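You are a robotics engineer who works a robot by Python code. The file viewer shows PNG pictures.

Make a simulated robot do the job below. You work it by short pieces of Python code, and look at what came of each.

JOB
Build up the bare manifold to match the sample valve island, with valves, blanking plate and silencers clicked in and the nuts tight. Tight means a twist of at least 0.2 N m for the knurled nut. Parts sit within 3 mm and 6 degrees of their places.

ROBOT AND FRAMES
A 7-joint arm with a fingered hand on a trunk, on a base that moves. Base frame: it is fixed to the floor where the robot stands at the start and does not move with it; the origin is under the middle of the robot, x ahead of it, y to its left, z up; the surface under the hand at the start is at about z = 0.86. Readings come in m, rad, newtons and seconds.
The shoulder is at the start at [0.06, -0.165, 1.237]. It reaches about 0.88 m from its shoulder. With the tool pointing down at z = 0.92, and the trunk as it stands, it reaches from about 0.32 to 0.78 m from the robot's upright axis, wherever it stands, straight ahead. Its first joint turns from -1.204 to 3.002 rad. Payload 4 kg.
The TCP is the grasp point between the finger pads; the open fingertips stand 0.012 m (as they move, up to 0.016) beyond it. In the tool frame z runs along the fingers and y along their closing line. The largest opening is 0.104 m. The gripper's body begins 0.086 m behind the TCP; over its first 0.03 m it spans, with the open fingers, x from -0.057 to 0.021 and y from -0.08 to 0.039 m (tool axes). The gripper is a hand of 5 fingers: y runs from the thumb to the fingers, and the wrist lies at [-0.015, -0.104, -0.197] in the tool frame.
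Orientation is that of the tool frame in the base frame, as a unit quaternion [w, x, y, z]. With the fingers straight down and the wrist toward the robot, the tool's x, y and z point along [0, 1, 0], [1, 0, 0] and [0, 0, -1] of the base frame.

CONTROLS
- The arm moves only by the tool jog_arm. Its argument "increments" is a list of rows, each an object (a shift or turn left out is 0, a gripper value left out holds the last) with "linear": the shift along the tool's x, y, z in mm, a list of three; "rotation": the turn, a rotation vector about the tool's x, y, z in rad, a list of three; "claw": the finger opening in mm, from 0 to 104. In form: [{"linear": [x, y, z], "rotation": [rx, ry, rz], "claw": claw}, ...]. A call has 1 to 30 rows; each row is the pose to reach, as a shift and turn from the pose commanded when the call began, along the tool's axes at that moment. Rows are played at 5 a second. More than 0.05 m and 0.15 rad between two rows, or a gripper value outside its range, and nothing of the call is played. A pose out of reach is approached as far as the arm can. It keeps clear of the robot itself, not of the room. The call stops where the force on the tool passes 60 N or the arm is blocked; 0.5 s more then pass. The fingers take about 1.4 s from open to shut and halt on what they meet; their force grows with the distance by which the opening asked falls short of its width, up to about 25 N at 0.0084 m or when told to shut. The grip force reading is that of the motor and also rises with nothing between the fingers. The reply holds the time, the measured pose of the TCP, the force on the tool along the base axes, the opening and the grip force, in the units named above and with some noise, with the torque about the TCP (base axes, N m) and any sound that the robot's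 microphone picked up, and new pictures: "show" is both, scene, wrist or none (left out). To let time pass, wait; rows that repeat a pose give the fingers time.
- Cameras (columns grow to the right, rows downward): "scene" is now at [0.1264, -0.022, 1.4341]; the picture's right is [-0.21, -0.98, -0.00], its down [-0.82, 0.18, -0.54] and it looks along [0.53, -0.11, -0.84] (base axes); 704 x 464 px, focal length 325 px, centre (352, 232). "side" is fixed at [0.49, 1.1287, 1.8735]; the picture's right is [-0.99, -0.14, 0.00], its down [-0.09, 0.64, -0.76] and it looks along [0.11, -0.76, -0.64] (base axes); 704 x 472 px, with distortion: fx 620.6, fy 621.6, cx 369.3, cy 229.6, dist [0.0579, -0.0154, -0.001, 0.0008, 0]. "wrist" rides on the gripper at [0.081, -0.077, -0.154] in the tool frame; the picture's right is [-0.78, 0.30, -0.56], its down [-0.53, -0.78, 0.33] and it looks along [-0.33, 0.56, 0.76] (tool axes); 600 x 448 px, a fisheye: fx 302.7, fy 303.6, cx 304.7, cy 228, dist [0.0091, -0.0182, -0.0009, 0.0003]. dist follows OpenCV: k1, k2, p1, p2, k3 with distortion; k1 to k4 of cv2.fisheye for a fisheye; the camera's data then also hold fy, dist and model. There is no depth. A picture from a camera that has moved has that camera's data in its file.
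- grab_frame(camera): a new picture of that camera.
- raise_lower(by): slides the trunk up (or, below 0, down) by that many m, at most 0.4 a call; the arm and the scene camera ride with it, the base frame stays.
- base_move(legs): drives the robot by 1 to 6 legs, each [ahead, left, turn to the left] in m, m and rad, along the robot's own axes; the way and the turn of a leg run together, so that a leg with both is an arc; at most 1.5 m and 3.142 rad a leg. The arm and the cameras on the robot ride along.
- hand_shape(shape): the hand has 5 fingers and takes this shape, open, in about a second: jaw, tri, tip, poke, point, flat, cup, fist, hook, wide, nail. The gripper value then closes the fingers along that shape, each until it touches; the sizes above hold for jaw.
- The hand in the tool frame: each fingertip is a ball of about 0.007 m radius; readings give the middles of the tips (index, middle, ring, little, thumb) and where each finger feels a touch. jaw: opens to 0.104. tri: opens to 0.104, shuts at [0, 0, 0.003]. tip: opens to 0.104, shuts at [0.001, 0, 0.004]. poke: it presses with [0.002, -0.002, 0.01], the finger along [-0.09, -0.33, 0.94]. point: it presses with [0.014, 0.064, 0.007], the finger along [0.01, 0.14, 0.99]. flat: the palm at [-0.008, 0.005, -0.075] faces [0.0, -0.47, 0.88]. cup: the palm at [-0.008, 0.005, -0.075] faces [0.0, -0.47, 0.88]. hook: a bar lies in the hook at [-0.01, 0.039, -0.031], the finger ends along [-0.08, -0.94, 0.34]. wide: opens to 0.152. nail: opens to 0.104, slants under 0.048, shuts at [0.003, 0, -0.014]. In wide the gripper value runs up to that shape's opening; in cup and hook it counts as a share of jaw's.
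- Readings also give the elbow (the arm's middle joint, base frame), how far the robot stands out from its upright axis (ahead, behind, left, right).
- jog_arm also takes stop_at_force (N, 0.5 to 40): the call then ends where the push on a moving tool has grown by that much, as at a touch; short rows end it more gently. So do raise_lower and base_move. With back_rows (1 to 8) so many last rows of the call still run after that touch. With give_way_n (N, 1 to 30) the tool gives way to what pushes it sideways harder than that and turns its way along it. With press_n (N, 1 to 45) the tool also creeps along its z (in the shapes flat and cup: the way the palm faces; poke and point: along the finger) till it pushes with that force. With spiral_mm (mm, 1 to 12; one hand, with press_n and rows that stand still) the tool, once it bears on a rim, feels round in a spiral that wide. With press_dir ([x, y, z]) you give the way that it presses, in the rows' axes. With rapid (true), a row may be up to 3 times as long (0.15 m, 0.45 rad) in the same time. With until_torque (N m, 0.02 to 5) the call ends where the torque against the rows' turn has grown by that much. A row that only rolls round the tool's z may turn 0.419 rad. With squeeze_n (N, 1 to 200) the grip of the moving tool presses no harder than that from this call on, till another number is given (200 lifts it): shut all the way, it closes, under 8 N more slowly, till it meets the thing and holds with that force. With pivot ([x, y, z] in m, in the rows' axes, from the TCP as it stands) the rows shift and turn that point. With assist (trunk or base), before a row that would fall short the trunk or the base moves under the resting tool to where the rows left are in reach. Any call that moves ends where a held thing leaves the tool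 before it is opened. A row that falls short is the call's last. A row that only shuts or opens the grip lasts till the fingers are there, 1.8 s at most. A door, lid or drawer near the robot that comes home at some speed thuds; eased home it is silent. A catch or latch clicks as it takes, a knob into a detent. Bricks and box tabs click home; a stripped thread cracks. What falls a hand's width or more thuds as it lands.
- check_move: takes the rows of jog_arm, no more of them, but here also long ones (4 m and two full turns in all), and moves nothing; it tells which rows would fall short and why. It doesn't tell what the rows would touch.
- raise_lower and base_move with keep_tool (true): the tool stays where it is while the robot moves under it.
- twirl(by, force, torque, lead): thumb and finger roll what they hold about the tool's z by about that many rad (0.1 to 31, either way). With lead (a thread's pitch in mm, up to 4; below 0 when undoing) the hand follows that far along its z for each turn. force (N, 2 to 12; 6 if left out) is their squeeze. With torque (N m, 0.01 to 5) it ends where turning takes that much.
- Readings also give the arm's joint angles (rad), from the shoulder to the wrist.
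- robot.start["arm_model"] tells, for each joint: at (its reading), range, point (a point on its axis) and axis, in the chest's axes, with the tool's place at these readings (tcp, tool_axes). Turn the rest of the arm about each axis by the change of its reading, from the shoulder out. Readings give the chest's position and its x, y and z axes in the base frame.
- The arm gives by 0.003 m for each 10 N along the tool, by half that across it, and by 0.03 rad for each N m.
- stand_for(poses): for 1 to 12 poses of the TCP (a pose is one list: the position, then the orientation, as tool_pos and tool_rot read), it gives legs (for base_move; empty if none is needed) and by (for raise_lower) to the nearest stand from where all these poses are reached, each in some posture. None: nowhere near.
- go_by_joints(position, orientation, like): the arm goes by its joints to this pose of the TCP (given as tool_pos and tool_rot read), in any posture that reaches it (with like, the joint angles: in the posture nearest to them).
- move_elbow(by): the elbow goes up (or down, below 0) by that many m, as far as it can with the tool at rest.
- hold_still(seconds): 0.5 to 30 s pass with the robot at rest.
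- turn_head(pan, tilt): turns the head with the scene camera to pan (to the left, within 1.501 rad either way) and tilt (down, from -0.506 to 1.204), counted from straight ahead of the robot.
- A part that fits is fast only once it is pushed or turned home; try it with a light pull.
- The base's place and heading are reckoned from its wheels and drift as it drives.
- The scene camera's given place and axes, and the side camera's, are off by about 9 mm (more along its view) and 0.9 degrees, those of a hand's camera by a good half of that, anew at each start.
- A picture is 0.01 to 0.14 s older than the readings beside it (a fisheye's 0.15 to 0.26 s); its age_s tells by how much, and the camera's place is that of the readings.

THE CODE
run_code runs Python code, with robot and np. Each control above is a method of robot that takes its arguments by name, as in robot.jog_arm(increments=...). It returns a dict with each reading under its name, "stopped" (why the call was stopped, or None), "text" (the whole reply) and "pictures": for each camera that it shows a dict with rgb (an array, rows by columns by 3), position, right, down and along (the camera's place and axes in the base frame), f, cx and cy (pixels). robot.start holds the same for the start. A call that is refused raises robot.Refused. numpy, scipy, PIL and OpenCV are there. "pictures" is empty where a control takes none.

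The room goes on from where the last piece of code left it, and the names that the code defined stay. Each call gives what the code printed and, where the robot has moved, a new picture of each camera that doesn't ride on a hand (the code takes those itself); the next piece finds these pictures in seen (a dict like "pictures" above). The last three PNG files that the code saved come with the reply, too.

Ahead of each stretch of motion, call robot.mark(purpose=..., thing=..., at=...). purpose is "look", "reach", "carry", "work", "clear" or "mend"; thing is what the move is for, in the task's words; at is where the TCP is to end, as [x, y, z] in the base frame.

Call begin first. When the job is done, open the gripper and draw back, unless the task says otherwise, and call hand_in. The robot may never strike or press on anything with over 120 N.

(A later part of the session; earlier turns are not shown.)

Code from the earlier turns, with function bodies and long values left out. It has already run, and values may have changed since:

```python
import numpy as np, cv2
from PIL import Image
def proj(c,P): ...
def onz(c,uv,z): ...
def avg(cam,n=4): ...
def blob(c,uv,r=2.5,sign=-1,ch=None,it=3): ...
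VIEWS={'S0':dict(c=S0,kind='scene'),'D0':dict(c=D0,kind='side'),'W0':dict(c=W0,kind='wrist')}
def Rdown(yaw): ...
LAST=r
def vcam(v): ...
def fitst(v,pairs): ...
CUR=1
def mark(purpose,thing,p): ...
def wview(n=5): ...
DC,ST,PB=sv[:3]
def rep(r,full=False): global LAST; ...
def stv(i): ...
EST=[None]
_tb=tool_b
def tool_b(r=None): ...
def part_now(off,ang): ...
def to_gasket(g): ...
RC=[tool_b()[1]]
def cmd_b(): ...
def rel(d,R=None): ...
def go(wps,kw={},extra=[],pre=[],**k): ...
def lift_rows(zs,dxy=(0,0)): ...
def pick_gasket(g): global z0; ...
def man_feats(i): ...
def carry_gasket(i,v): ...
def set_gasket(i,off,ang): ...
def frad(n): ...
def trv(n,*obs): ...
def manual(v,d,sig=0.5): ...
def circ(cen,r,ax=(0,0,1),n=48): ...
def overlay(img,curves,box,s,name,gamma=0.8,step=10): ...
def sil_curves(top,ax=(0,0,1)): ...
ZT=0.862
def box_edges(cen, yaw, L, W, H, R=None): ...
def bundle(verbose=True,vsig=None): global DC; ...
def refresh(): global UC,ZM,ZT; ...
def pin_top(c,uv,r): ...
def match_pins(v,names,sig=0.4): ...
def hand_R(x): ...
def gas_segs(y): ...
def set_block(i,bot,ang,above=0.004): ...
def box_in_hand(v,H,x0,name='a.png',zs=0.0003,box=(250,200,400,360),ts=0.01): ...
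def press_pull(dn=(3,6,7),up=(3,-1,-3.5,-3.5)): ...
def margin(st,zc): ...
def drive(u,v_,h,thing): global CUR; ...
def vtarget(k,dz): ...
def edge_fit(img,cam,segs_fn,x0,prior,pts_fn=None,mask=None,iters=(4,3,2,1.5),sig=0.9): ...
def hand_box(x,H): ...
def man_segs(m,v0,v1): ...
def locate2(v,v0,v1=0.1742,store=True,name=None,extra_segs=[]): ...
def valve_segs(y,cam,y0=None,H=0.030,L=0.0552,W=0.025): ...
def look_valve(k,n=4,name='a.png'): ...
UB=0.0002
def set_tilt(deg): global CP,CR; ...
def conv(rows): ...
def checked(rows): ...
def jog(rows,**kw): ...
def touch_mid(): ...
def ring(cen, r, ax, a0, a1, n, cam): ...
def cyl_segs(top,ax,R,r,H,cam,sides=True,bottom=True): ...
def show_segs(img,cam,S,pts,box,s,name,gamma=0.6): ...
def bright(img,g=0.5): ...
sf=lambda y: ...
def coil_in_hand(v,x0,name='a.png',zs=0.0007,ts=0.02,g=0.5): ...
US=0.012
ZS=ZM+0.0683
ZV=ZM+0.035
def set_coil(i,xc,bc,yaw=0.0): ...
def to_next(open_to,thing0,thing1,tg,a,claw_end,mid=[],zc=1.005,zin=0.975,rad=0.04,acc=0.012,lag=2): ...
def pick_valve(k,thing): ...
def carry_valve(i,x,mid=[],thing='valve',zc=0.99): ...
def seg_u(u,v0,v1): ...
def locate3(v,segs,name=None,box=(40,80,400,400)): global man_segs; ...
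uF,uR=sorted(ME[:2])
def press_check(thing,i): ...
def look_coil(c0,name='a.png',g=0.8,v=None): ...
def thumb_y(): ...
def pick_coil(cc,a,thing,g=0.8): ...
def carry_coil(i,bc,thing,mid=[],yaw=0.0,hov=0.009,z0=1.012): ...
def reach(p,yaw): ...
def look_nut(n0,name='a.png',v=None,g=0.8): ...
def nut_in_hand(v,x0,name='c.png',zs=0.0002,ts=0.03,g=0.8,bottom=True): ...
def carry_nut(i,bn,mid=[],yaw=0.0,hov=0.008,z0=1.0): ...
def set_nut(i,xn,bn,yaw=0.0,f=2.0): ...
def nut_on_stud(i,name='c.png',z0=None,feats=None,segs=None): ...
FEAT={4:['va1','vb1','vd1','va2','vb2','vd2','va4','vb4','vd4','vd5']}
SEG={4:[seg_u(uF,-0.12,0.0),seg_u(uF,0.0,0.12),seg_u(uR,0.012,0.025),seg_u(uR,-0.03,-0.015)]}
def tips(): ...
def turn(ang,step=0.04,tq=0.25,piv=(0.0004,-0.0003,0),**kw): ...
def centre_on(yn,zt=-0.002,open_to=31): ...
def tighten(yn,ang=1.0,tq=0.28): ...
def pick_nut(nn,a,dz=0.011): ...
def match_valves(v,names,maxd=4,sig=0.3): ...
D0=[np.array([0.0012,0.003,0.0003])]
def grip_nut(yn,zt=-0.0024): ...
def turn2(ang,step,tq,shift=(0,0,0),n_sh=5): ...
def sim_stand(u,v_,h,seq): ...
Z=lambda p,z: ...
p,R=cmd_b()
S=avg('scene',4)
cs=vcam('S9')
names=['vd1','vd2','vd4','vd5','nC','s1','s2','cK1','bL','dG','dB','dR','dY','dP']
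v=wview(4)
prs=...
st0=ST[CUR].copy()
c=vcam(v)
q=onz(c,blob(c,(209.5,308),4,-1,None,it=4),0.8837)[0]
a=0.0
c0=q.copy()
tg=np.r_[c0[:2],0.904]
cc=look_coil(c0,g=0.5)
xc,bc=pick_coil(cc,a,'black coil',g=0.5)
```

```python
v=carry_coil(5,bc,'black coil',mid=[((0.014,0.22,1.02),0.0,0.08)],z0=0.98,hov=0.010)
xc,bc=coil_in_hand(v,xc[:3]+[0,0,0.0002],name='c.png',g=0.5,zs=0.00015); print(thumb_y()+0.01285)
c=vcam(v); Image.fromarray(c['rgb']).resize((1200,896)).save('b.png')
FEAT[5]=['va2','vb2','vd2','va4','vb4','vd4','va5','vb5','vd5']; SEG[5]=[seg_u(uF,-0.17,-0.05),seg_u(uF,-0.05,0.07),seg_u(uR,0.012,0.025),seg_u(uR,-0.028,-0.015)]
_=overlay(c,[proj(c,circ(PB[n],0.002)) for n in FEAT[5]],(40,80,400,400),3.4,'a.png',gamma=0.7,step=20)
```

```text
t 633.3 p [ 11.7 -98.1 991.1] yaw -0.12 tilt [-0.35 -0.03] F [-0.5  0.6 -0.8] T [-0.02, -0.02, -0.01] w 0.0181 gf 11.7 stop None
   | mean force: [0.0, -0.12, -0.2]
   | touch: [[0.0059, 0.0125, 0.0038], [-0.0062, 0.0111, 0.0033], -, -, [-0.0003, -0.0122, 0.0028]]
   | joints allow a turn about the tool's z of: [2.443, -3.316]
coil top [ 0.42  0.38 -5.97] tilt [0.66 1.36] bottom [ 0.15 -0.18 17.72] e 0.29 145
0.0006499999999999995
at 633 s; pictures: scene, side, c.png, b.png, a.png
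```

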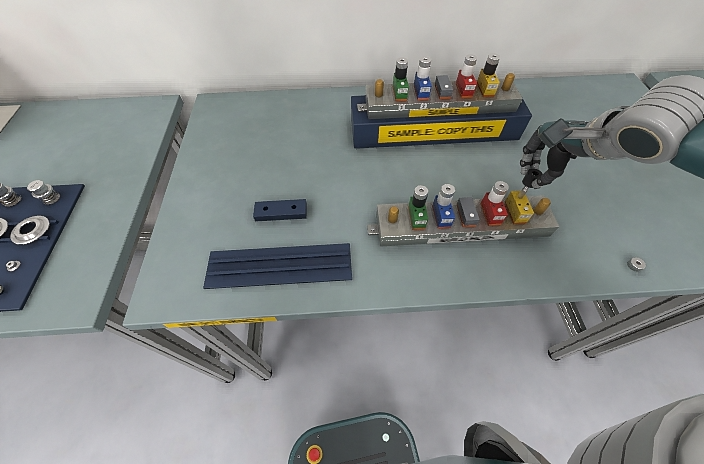

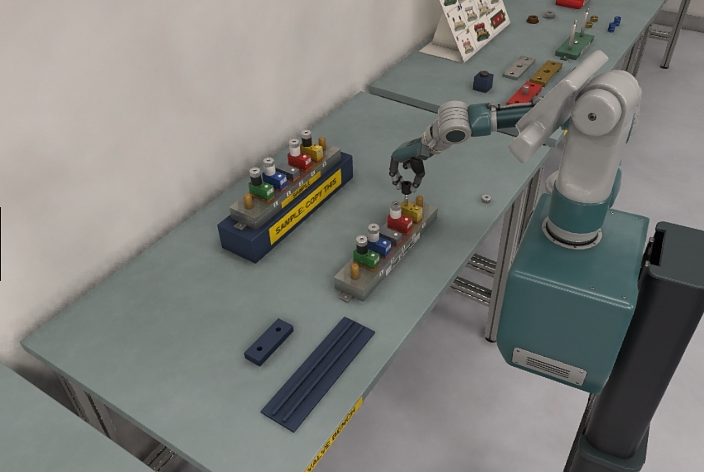

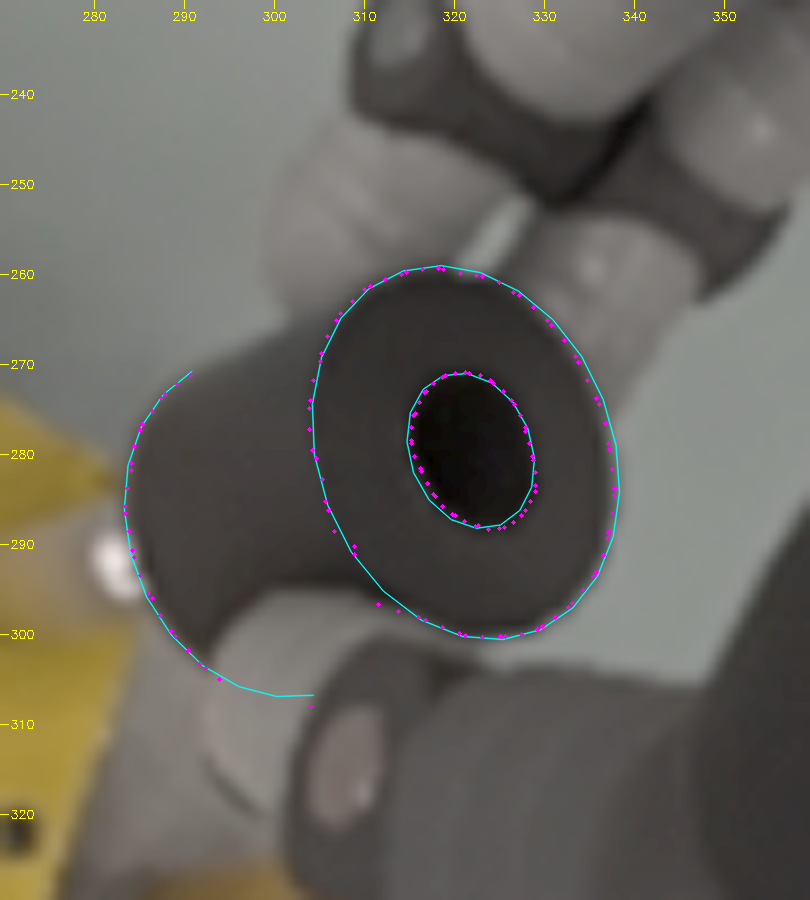

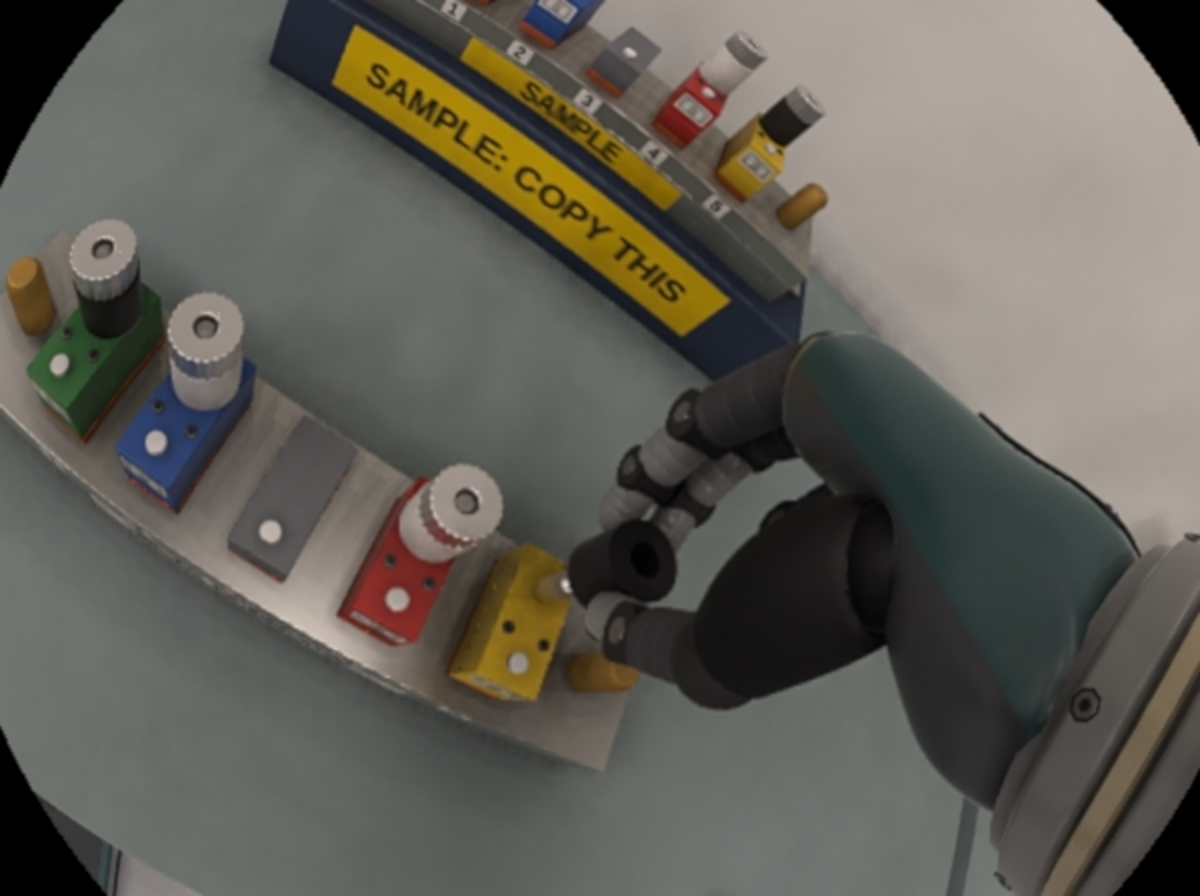

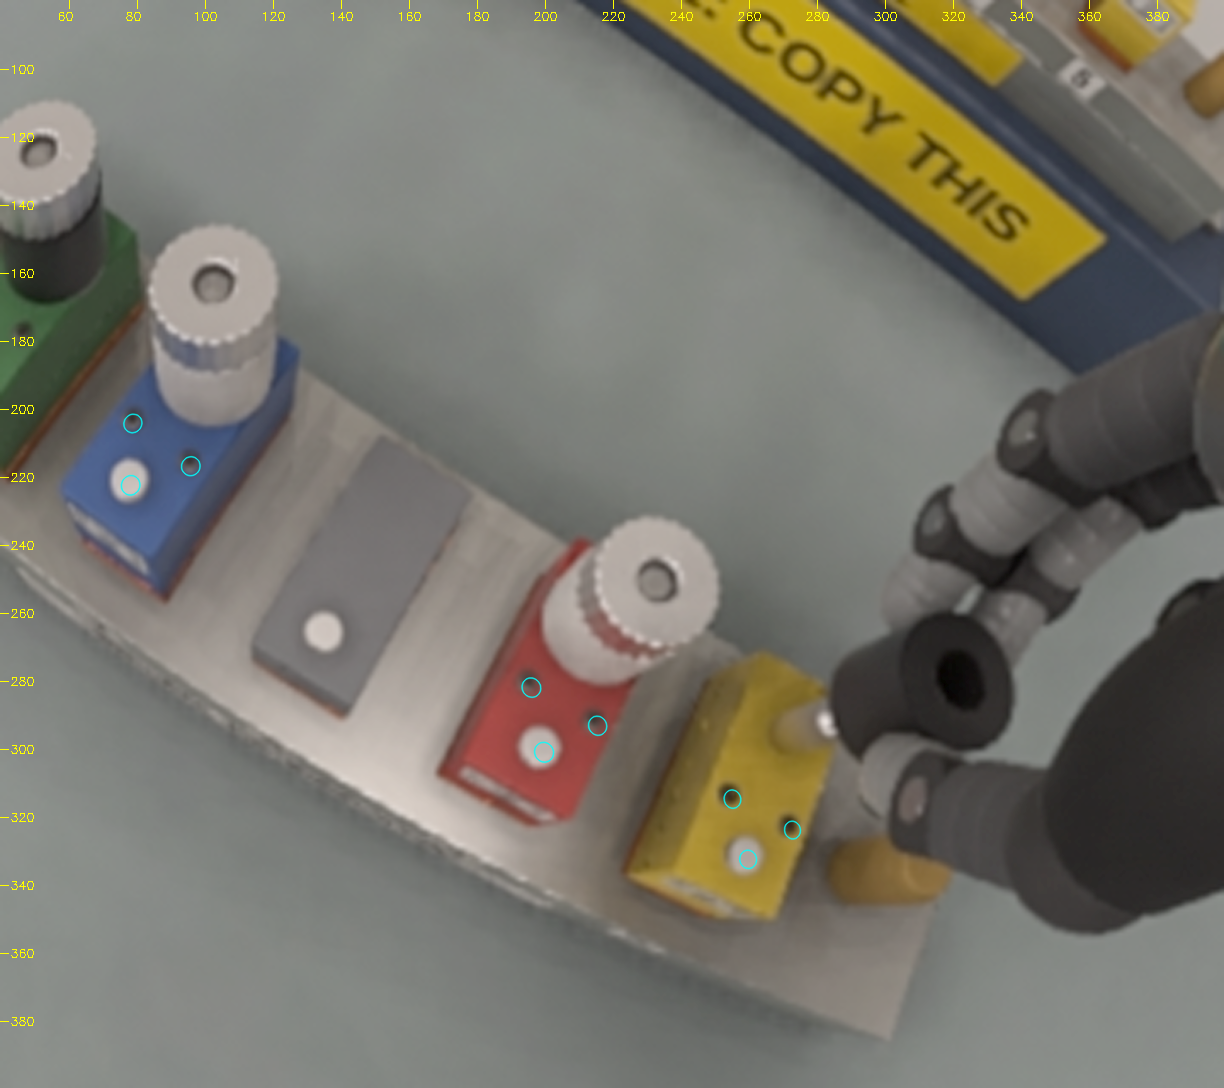

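```python
match_valves(v,FEAT[5],maxd=6); locate3(v,SEG[5])
print(part_now(bc,0),part_now(xc[:3],0),'target',UB+US,stv(5),ZS)
assert np.linalg.norm(part_now(bc,0)[0][:2]-[UB+US,stv(5)])<0.004
h=set_coil(5,xc,bc)
Image.fromarray(avg('wrist',2)['rgb']).resize((1200,896)).save('a.png')
```

```text
W101 seen [ 11.  -99.4 991. ] yaw -0.01 tilt [-0.37 -0.04] n 9 rms 0.31 d [ 0.9  1.2 -0.4  0.7 -0.7 -1.6]
{'va2': [0.5, -0.1], 'vb2': [0.1, -0.1], 'vd2': [-0.3, 0.5], 'va4': [0.1, -0.4], 'vb4': [-0.0, -0.3], 'vd4': [-0.4, 0.5], 'va5': [-0.0, 0.0], 'vb5': [-0.1, -0.1], 'vd5': [0.2, 0.6]}
W101 seen2 [ 11.  -99.4 991. ] yaw -0.00 tilt [-0.35 -0.01] edge 0.15 n 99 pts 0.30 d [ 1.   1.2 -0.4  1.1 -1.1 -1.3]
(array([ 0.0107, -0.0993,  0.9733]), np.float64(-0.003970419567443498)) (array([ 0.0114, -0.099 ,  0.997 ]), np.float64(-0.003970419567443498)) target 0.0122 -0.09975925412153075 0.9635674449656796
t 635.3 p [ 14.5 -98.8 971.8] yaw -0.06 tilt [ 0.06 -0.04] F [-0.7 -0.3  0.5] T [-0.03, 0.01, 0.01] w 0.018 gf 12.3 stop stopped in row 7: the force on the tool changed by as much as was asked; the commanded pose now lies on the row's line, as far along as the tool got
   | touch: [[0.0056, 0.0126, 0.0035], [-0.0057, 0.0104, 0.0034], -, -, [-0.0004, -0.0119, 0.0026]]
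   | joints allow a turn about the tool's z of: [2.443, -3.316]
   | stopped in row 7: the force on the tool changed by as much as was asked; the commanded pose now lies on the row's line, as far along as the tool got
coil bottom over valve 23.81146074666396
at 635 s; pictures: scene, side, a.png
```

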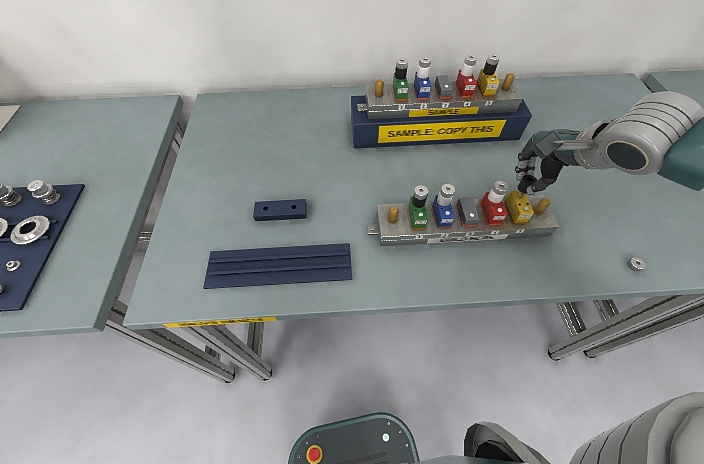

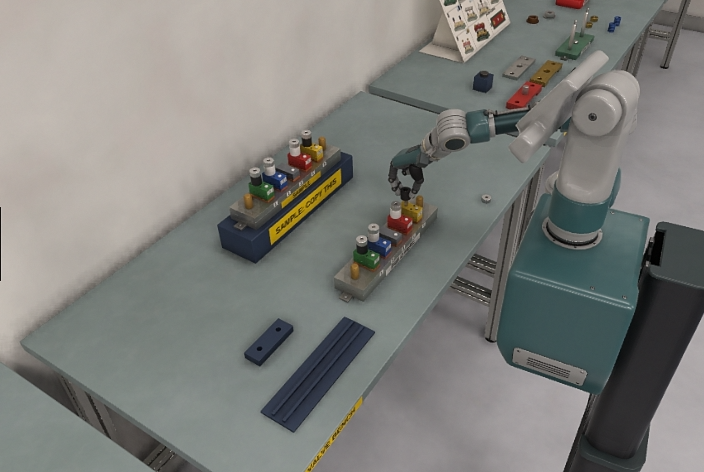

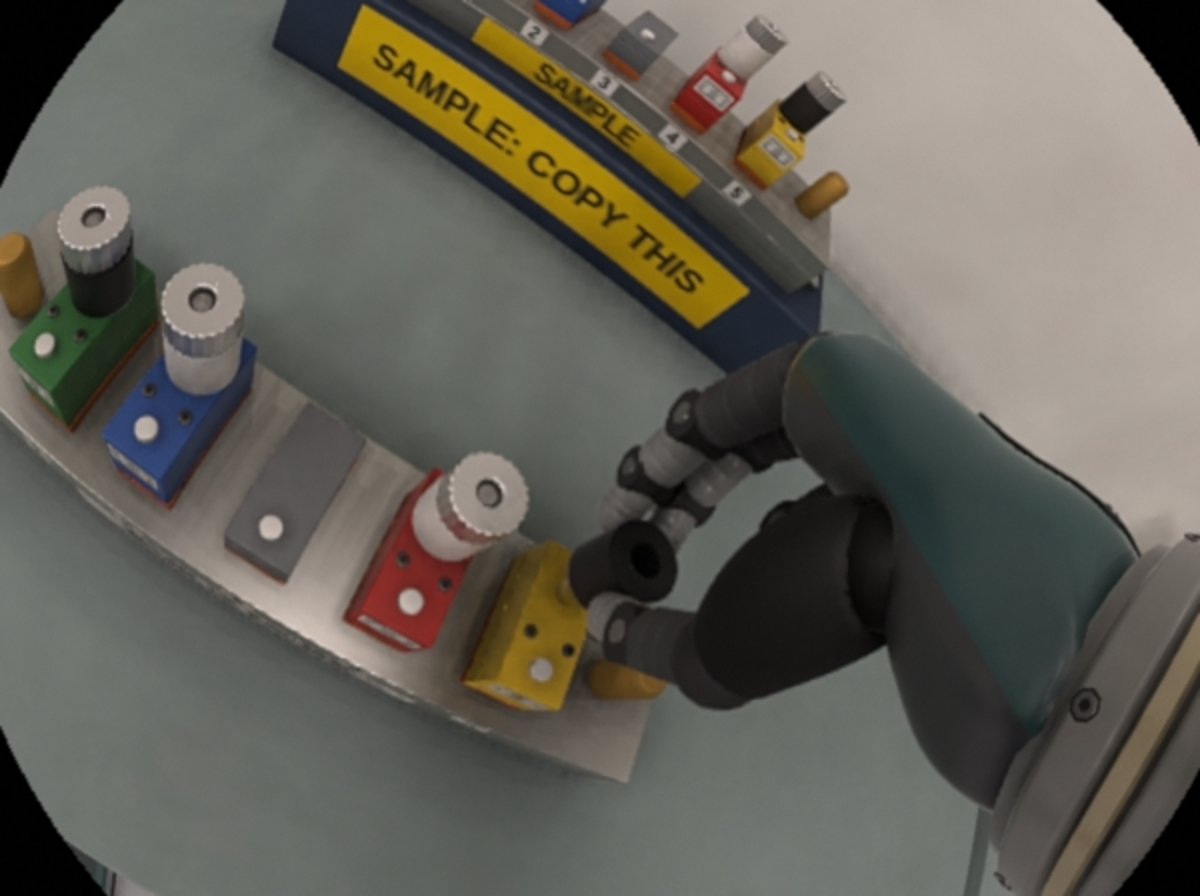

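```python
v=wview(5); xc,bc=coil_in_hand(v,xc[:3],name='c.png',g=0.5,zs=0.00015)
match_valves(v,FEAT[5],maxd=6); locate3(v,SEG[5])
pb=part_now(bc,0)[0]; print(pb,part_now(xc[:3],0),'target',UB+US,stv(5))
dxy=np.array([UB+US,stv(5)])-(0.7*pb[:2]+0.3*part_now(xc[:3],0)[0][:2]); print(dxy)
assert np.linalg.norm(dxy)<0.0025
rows=[{'linear':rel((dxy[0],dxy[1],0.0003))}]+[{'linear':rel((dxy[0],dxy[1],-z))} for z in (0.001,0.004,0.008,0.012,0.016,0.020,0.023,0.0255,0.027)]
r=jog(rows,stop_at_force=3); print('coil bottom over valve',(tool_b()[0][2]-bc[2]-ZV)*1000)
Image.fromarray(avg('wrist',2)['rgb']).resize((1200,896)).save('a.png')
```

```text
coil top [ 0.28  0.35 -5.94] tilt [1.18 1.44] bottom [-0.21 -0.25 17.75] e 0.29 146
W102 seen [ 13.8 -98.5 972.2] yaw 0.04 tilt [ 0.02 -0.04] n 9 rms 0.35 d [-0.7  0.5  0.1  0.5 -0.9 -1.6]
{'va2': [0.3, 0.0], 'vb2': [0.1, -0.2], 'vd2': [-0.8, 0.3], 'va4': [0.1, -0.5], 'vb4': [0.1, -0.4], 'vd4': [-0.5, 0.5], 'va5': [0.0, -0.0], 'vb5': [-0.0, 0.0], 'vd5': [-0.0, 0.7]}
W102 seen2 [ 13.9 -98.6 971.9] yaw 0.05 tilt [ 0.06 -0.01] edge 0.15 n 105 pts 0.34 d [-0.7  0.7  0.3  1.2 -1.  -1.2]
[ 0.0136 -0.0988  0.9542] (array([ 0.0142, -0.0983,  0.9779]), np.float64(0.04824537106282186)) target 0.0122 -0.09975925412153075
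[-0.0016 -0.0011]
t 637.8 p [ 13.3 -99.8 950.3] yaw 0.08 tilt [ 0.23 -0.08] F [-1.   0.4  1. ] T [0.0, -0.02, 0.0] w 0.0179 gf 12.0 stop stopped in row 10: the force on the tool changed by as much as was asked; the commanded pose now lies on the row's line, as far along as the tool got
   | touch: [[0.0055, 0.0111, 0.0037], [-0.0057, 0.0094, 0.0032], -, -, [0.0002, -0.0115, 0.0023]]
   | joints allow a turn about the tool's z of: [2.443, -3.316]
   | stopped in row 10: the force on the tool changed by as much as was asked; the commanded pose now lies on the row's line, as far along as the tool got
coil bottom over valve 2.284999165132362
at 638 s; pictures: scene, side, c.png, a.png
```

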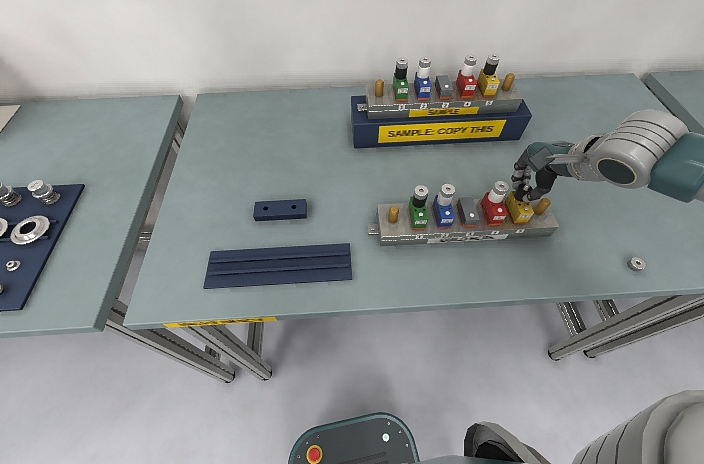

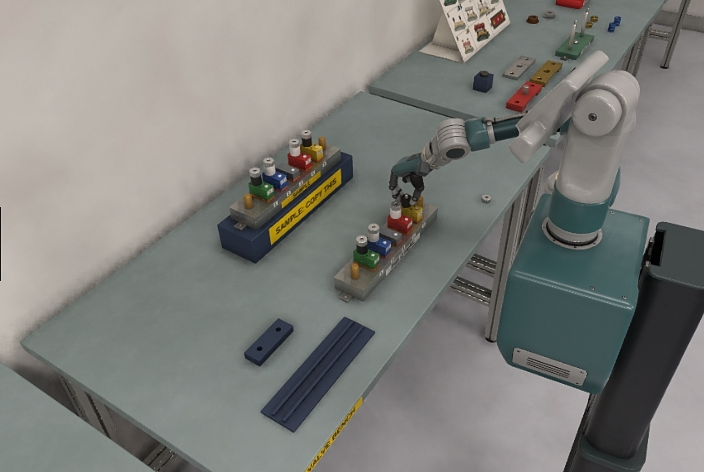

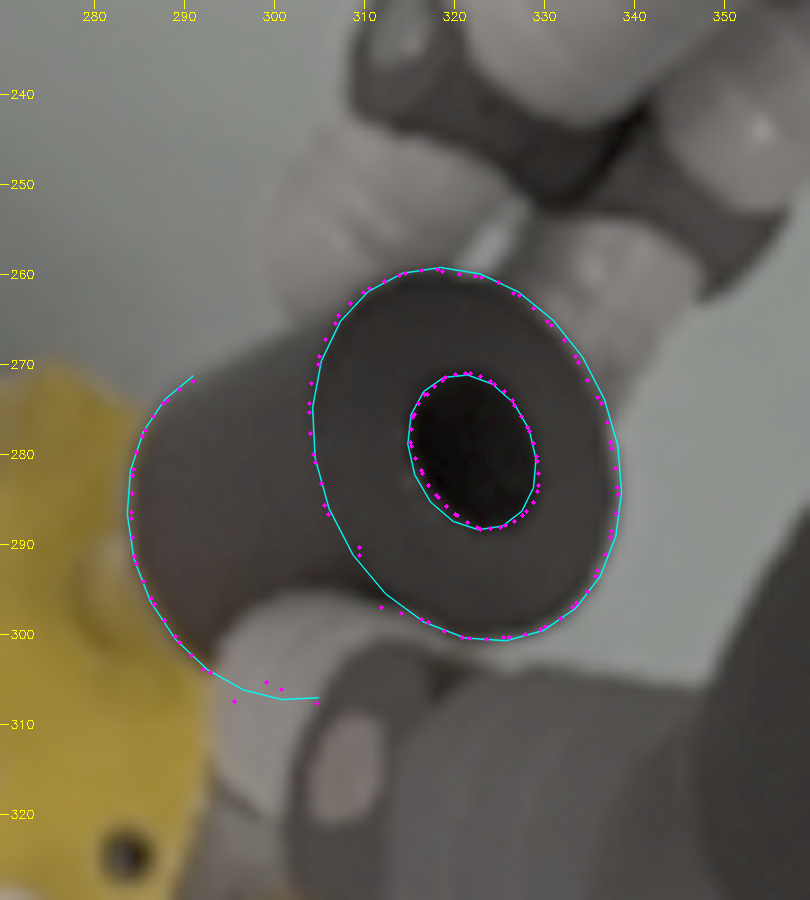

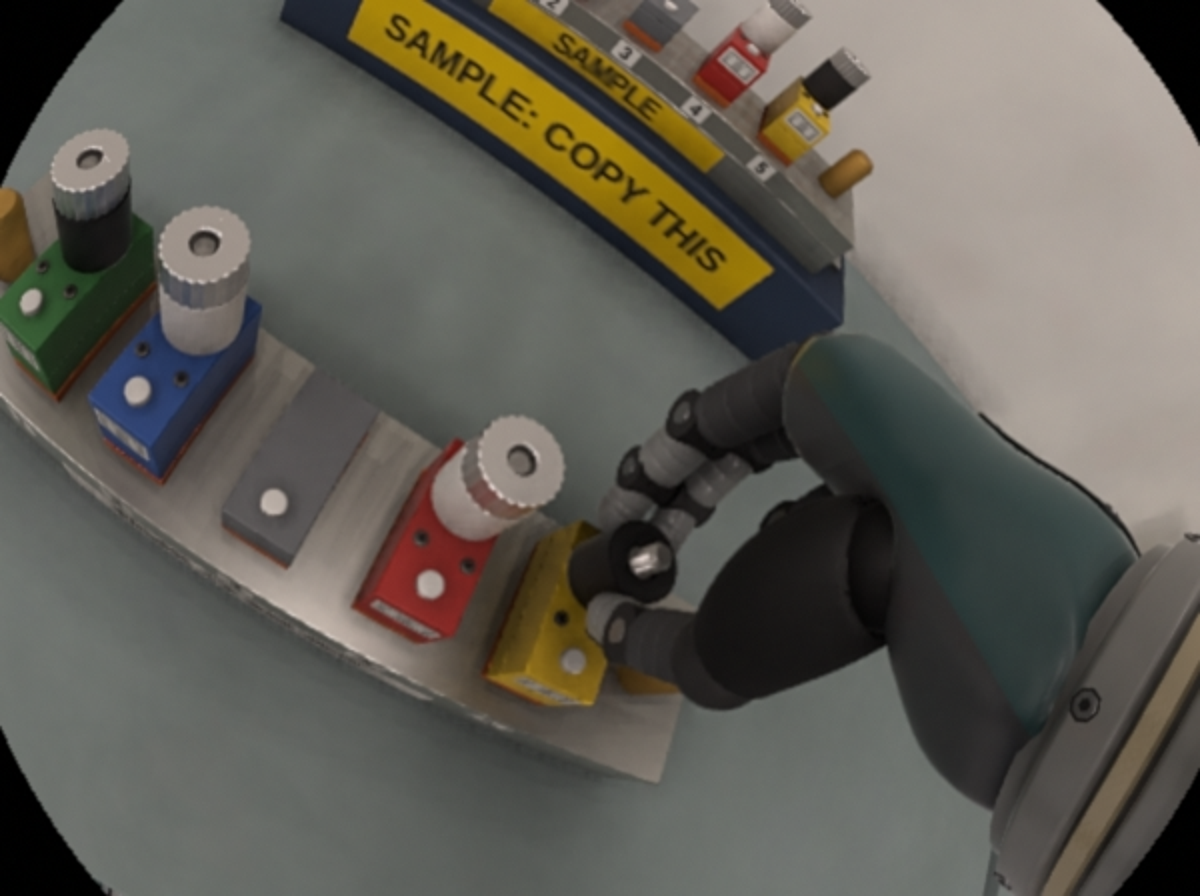

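```python
a=np.radians(-10); n0=PB['nC'].copy(); tg=np.r_[n0[:2],0.897]
r=to_next(36,'black coil','knurled nut',tg,a,36,zc=1.0,zin=0.965,rad=0.03,lag=0)
r=robot.hand_shape(shape='tip'); rep(r)
nn=look_nut(n0)
```

```text
13
t 642.6 p [-119.7 -309.3  895.3] yaw -10.02 tilt [-0.05  0.23] F [-0.3  0.5  0.5] T [-0.02, -0.01, -0.01] w 0.0358 gf 0.1 stop None
   | joints allow a turn about the tool's z of: [0.0, 0.0]
t 643.5 p [-117.6 -308.   894.4] yaw -10.04 tilt [-0.11  0.16] F [-0.2 -0.6  0.3] T [0.01, -0.01, -0.02] w 0.0968 gf 0.0 stop None
nut [-117.  -308.8  871.4] off [-0.7 -0.5  0.2] R [12.43  3.79] e 0.15
at 644 s; pictures: scene, side, a.png
```

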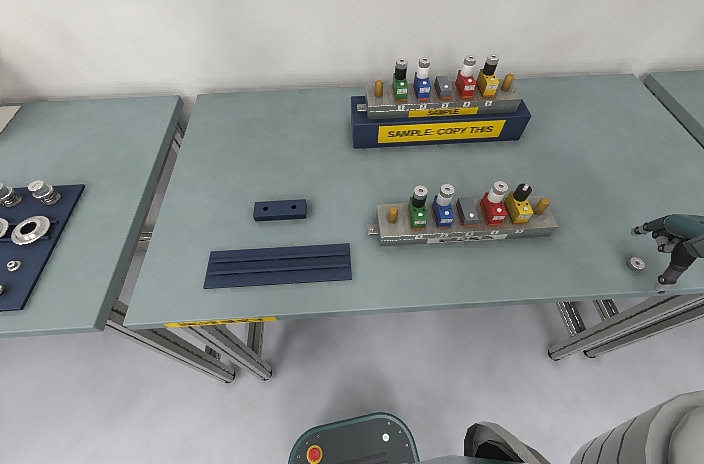

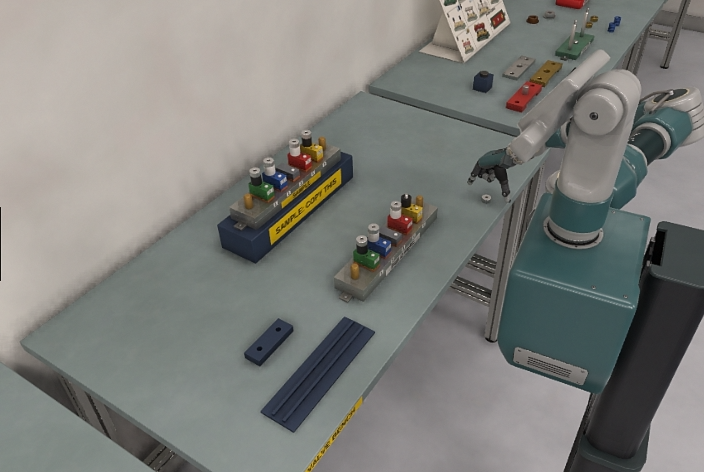

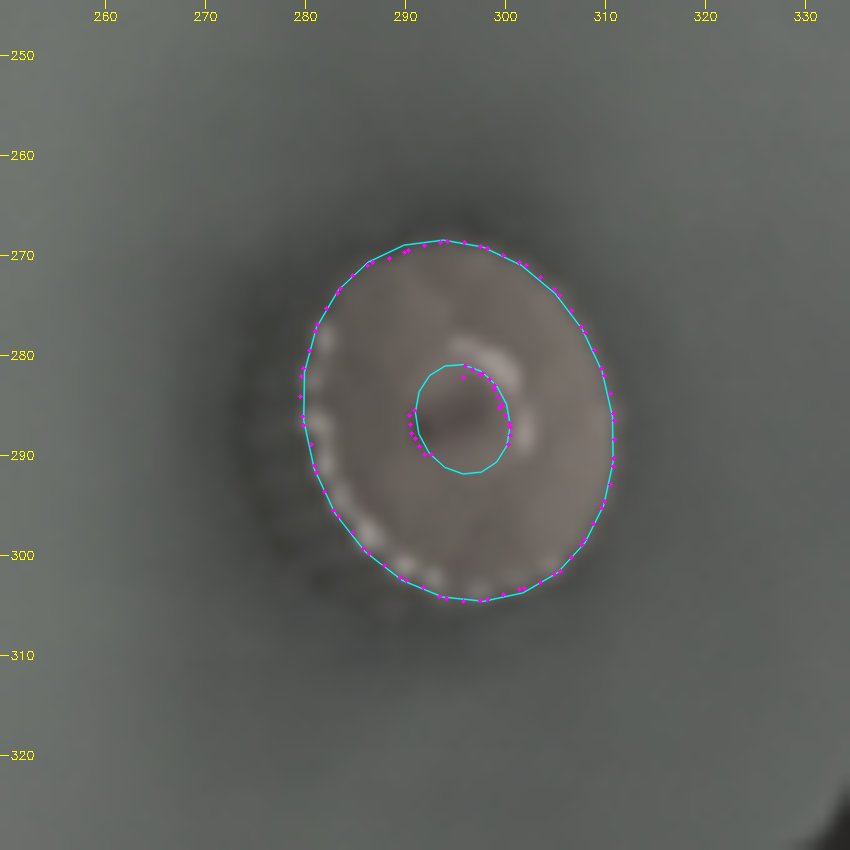

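```python
print(LAST['joint angles'])
def pick_nut(nn,a,dz=0.011,w0=38):
    tg=np.r_[nn[:2],ZT+dz]-Rdown(a)@[0.0003,0,0]; mark('reach','knurled nut',tg)
    go([(tg+[0,0,0.013],a,0.004),(tg,a)],vmax=0.005,acc=0.004,claw=[(0,w0),(0.5,38),(1,33)],extra=[{},{'claw':0},{},{}],kw=dict(squeeze_n=9))
    print(tips())
    v=wview(5); return nut_in_hand(v,[0.0003,0,tool_b()[0][2]-nn[2]],ts=0.01)
xn,bn=pick_nut(nn,a,0.0108,70)
```

```text
[1.365, 1.991, -1.909, 1.714, 1.55, -0.394, 0.045]
t 646.5 p [-116.  -310.2  873.2] yaw -9.96 tilt [-0.12  0.16] F [-0.  -1.1  1.4] T [-0.02, 0.0, -0.01] w 0.0211 gf 9.0 stop None
   | mean force: [0.15, 0.05, 0.33]
   | touch: [[0.0011, 0.0115, 0.003], -, -, -, [0.0014, -0.0128, 0.0036]]
   | joints allow a turn about the tool's z of: [0.0, 0.0]
fingertips: [[0.0001, 0.0152, 0.0038], [-0.0088, -0.0034, -0.0579], [-0.0242, -0.0071, -0.0637], [-0.0361, -0.0067, -0.0694], [-0.0005, -0.0187, 0.0028]]
nut top [2.84 0.26 1.85] tilt [ 0.29 -0.09] bottom [ 2.78  0.28 13.15] e 0.38 110
at 646 s; pictures: scene, side, c.png
```

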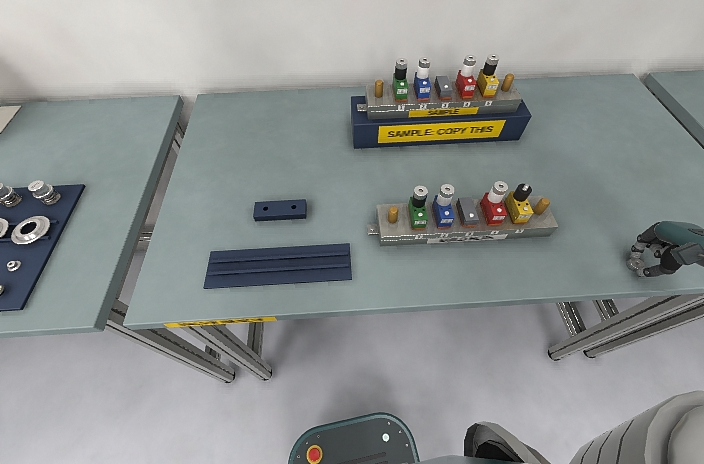

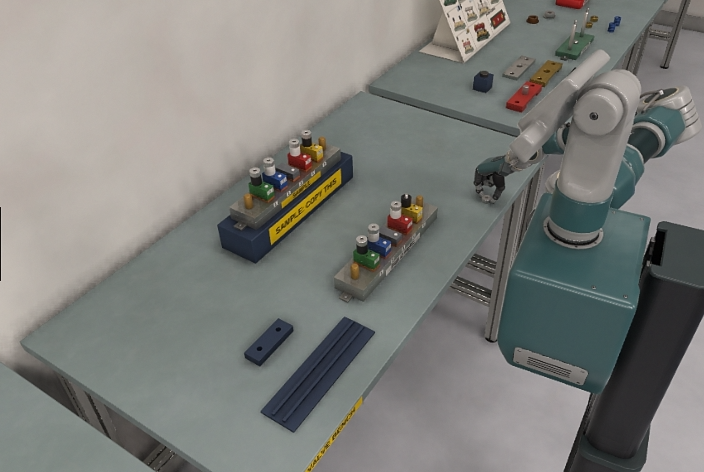

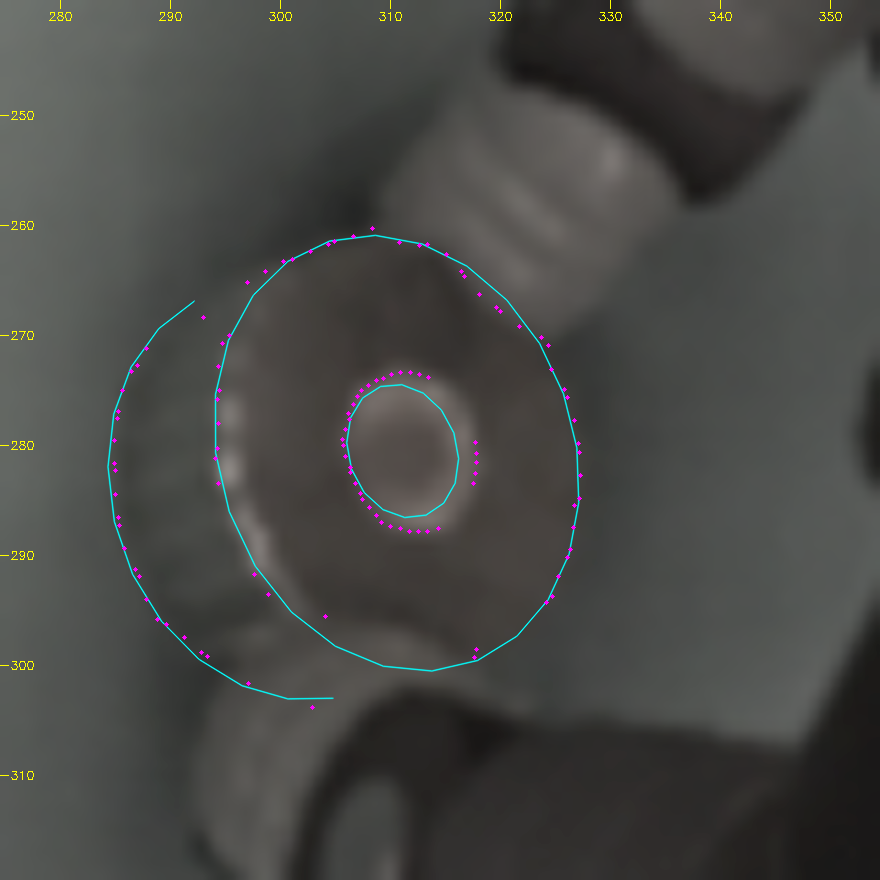

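```python
p,R=cmd_b(); d=[2.8,0,1.2]; mark('mend','knurled nut',p+R@np.array(d)/1000)
r=jog([{'claw':31},{'linear':d},{'linear':d},{'linear':d},{'linear':d,'claw':0},{'linear':d},{'linear':d}],squeeze_n=8)
print(tips(),touch_mid()); v=wview(5); xn,bn=nut_in_hand(v,[0.0,0,0.0008],ts=0.01)
```

```text
t 649.3 p [-115.3 -307.9  872.1] yaw -9.98 tilt [0.14 0.18] F [ 1.2 -0.1  2.1] T [-0.05, -0.03, 0.01] w 0.0225 gf 8.5 stop None
   | mean force: [-0.29, -0.57, 3.62]
   | touch: [[0.0016, 0.0154, 0.0072], -, -, -, [0.0008, -0.0121, 0.0033]]
   | joints allow a turn about the tool's z of: [0.0, 0.0]
fingertips: [[-0.0002, 0.0181, 0.0037], [-0.0082, -0.0039, -0.0491], [-0.0244, -0.0073, -0.057], [-0.0366, -0.0084, -0.063], [-0.0007, -0.017, 0.0034]] 0.0016500000000000004
nut top [-0.72  1.16  0.77] tilt [-0.14  0.01] bottom [-0.69  1.16 12.07] e 0.57 115
at 649 s; pictures: scene, side, c.png
```

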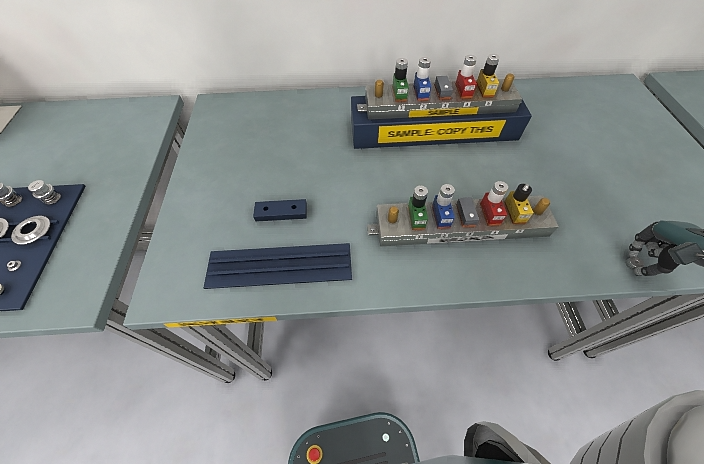

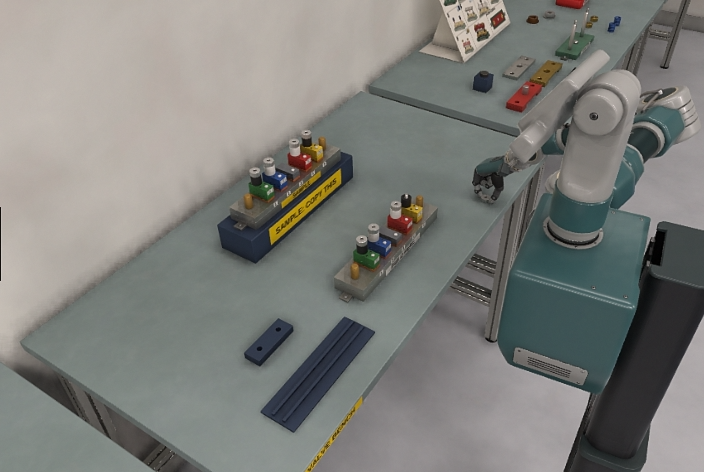

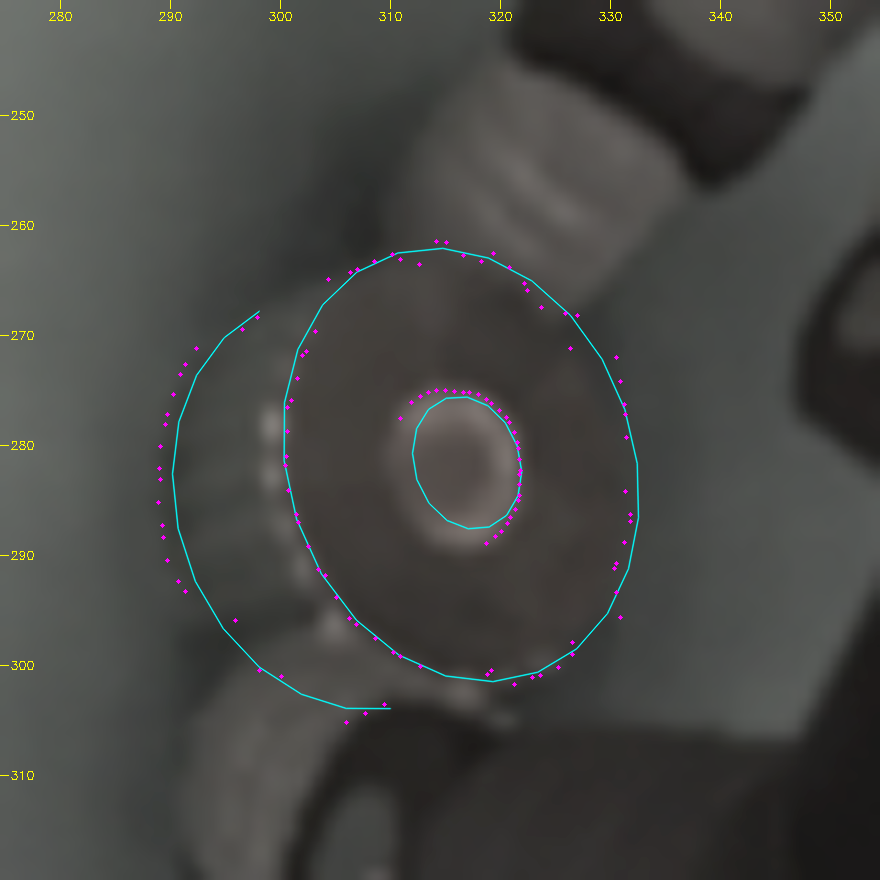

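```python
YW=np.radians(10); xn[:2]=bn[:2]=(0,0.0005)
v=carry_nut(5,bn,yaw=YW,z0=0.985)
xn,bn=nut_in_hand(v,xn[:3],ts=0.01); print(tips(),touch_mid())
c=vcam(v); Image.fromarray(c['rgb']).resize((1200,896)).save('b.png')
match_valves(v,FEAT[5],maxd=6); locate3(v,SEG[5],name='a.png')
print(part_now(bn,0),part_now(xn[:3],0),'target',UB+US,stv(5),ZS)
```

```text
t 653.9 p [ 11.9 -99.  980.7] yaw 9.99 tilt [0.09 0.01] F [-0.4  0.3  0.1] T [0.01, 0.02, 0.02] w 0.0222 gf 8.0 stop None
   | mean force: [-0.08, -0.17, -0.44]
   | touch: [[-0.0012, 0.0129, 0.0041], -, -, -, [0.0006, -0.0113, 0.0028]]
   | joints allow a turn about the tool's z of: [2.618, -3.142]
nut top [0.02 1.08 0.78] tilt [-0.12  0.11] bottom [ 0.05  1.06 12.08] e 0.28 125
fingertips: [[-0.0002, 0.0181, 0.0037], [-0.0083, -0.0027, -0.059], [-0.0252, -0.0038, -0.0657], [-0.0369, -0.0052, -0.071], [-0.0006, -0.0166, 0.0014]] 0.0008000000000000004
W106 seen [ 11.9 -99.1 980.5] yaw 10.05 tilt [0.07 0.01] n 9 rms 0.28 d [ 1.6  0.6  0.8  0.2 -0.7 -0.9]
{'va2': [0.3, -0.0], 'vb2': [0.1, -0.1], 'vd2': [-0.8, 0.2], 'va4': [0.2, -0.2], 'vb4': [-0.0, -0.3], 'vd4': [-0.4, 0.3], 'va5': [0.1, 0.1], 'vb5': [0.0, -0.2], 'vd5': [-0.1, 0.4]}
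W106 seen2 [ 12.  -99.2 980.2] yaw 10.04 tilt [0.09 0.03] edge 0.19 n 110 pts 0.27 d [ 1.6  0.7  1.   0.6 -0.6 -0.4]
(array([ 0.0131, -0.0989,  0.9682]), np.float64(10.039237345515506)) (array([ 0.0131, -0.0989,  0.9795]), np.float64(10.039237345515506)) target 0.0122 -0.09975925412153075 0.9635674449656796
at 654 s; pictures: scene, side, c.png, b.png, a.png
```

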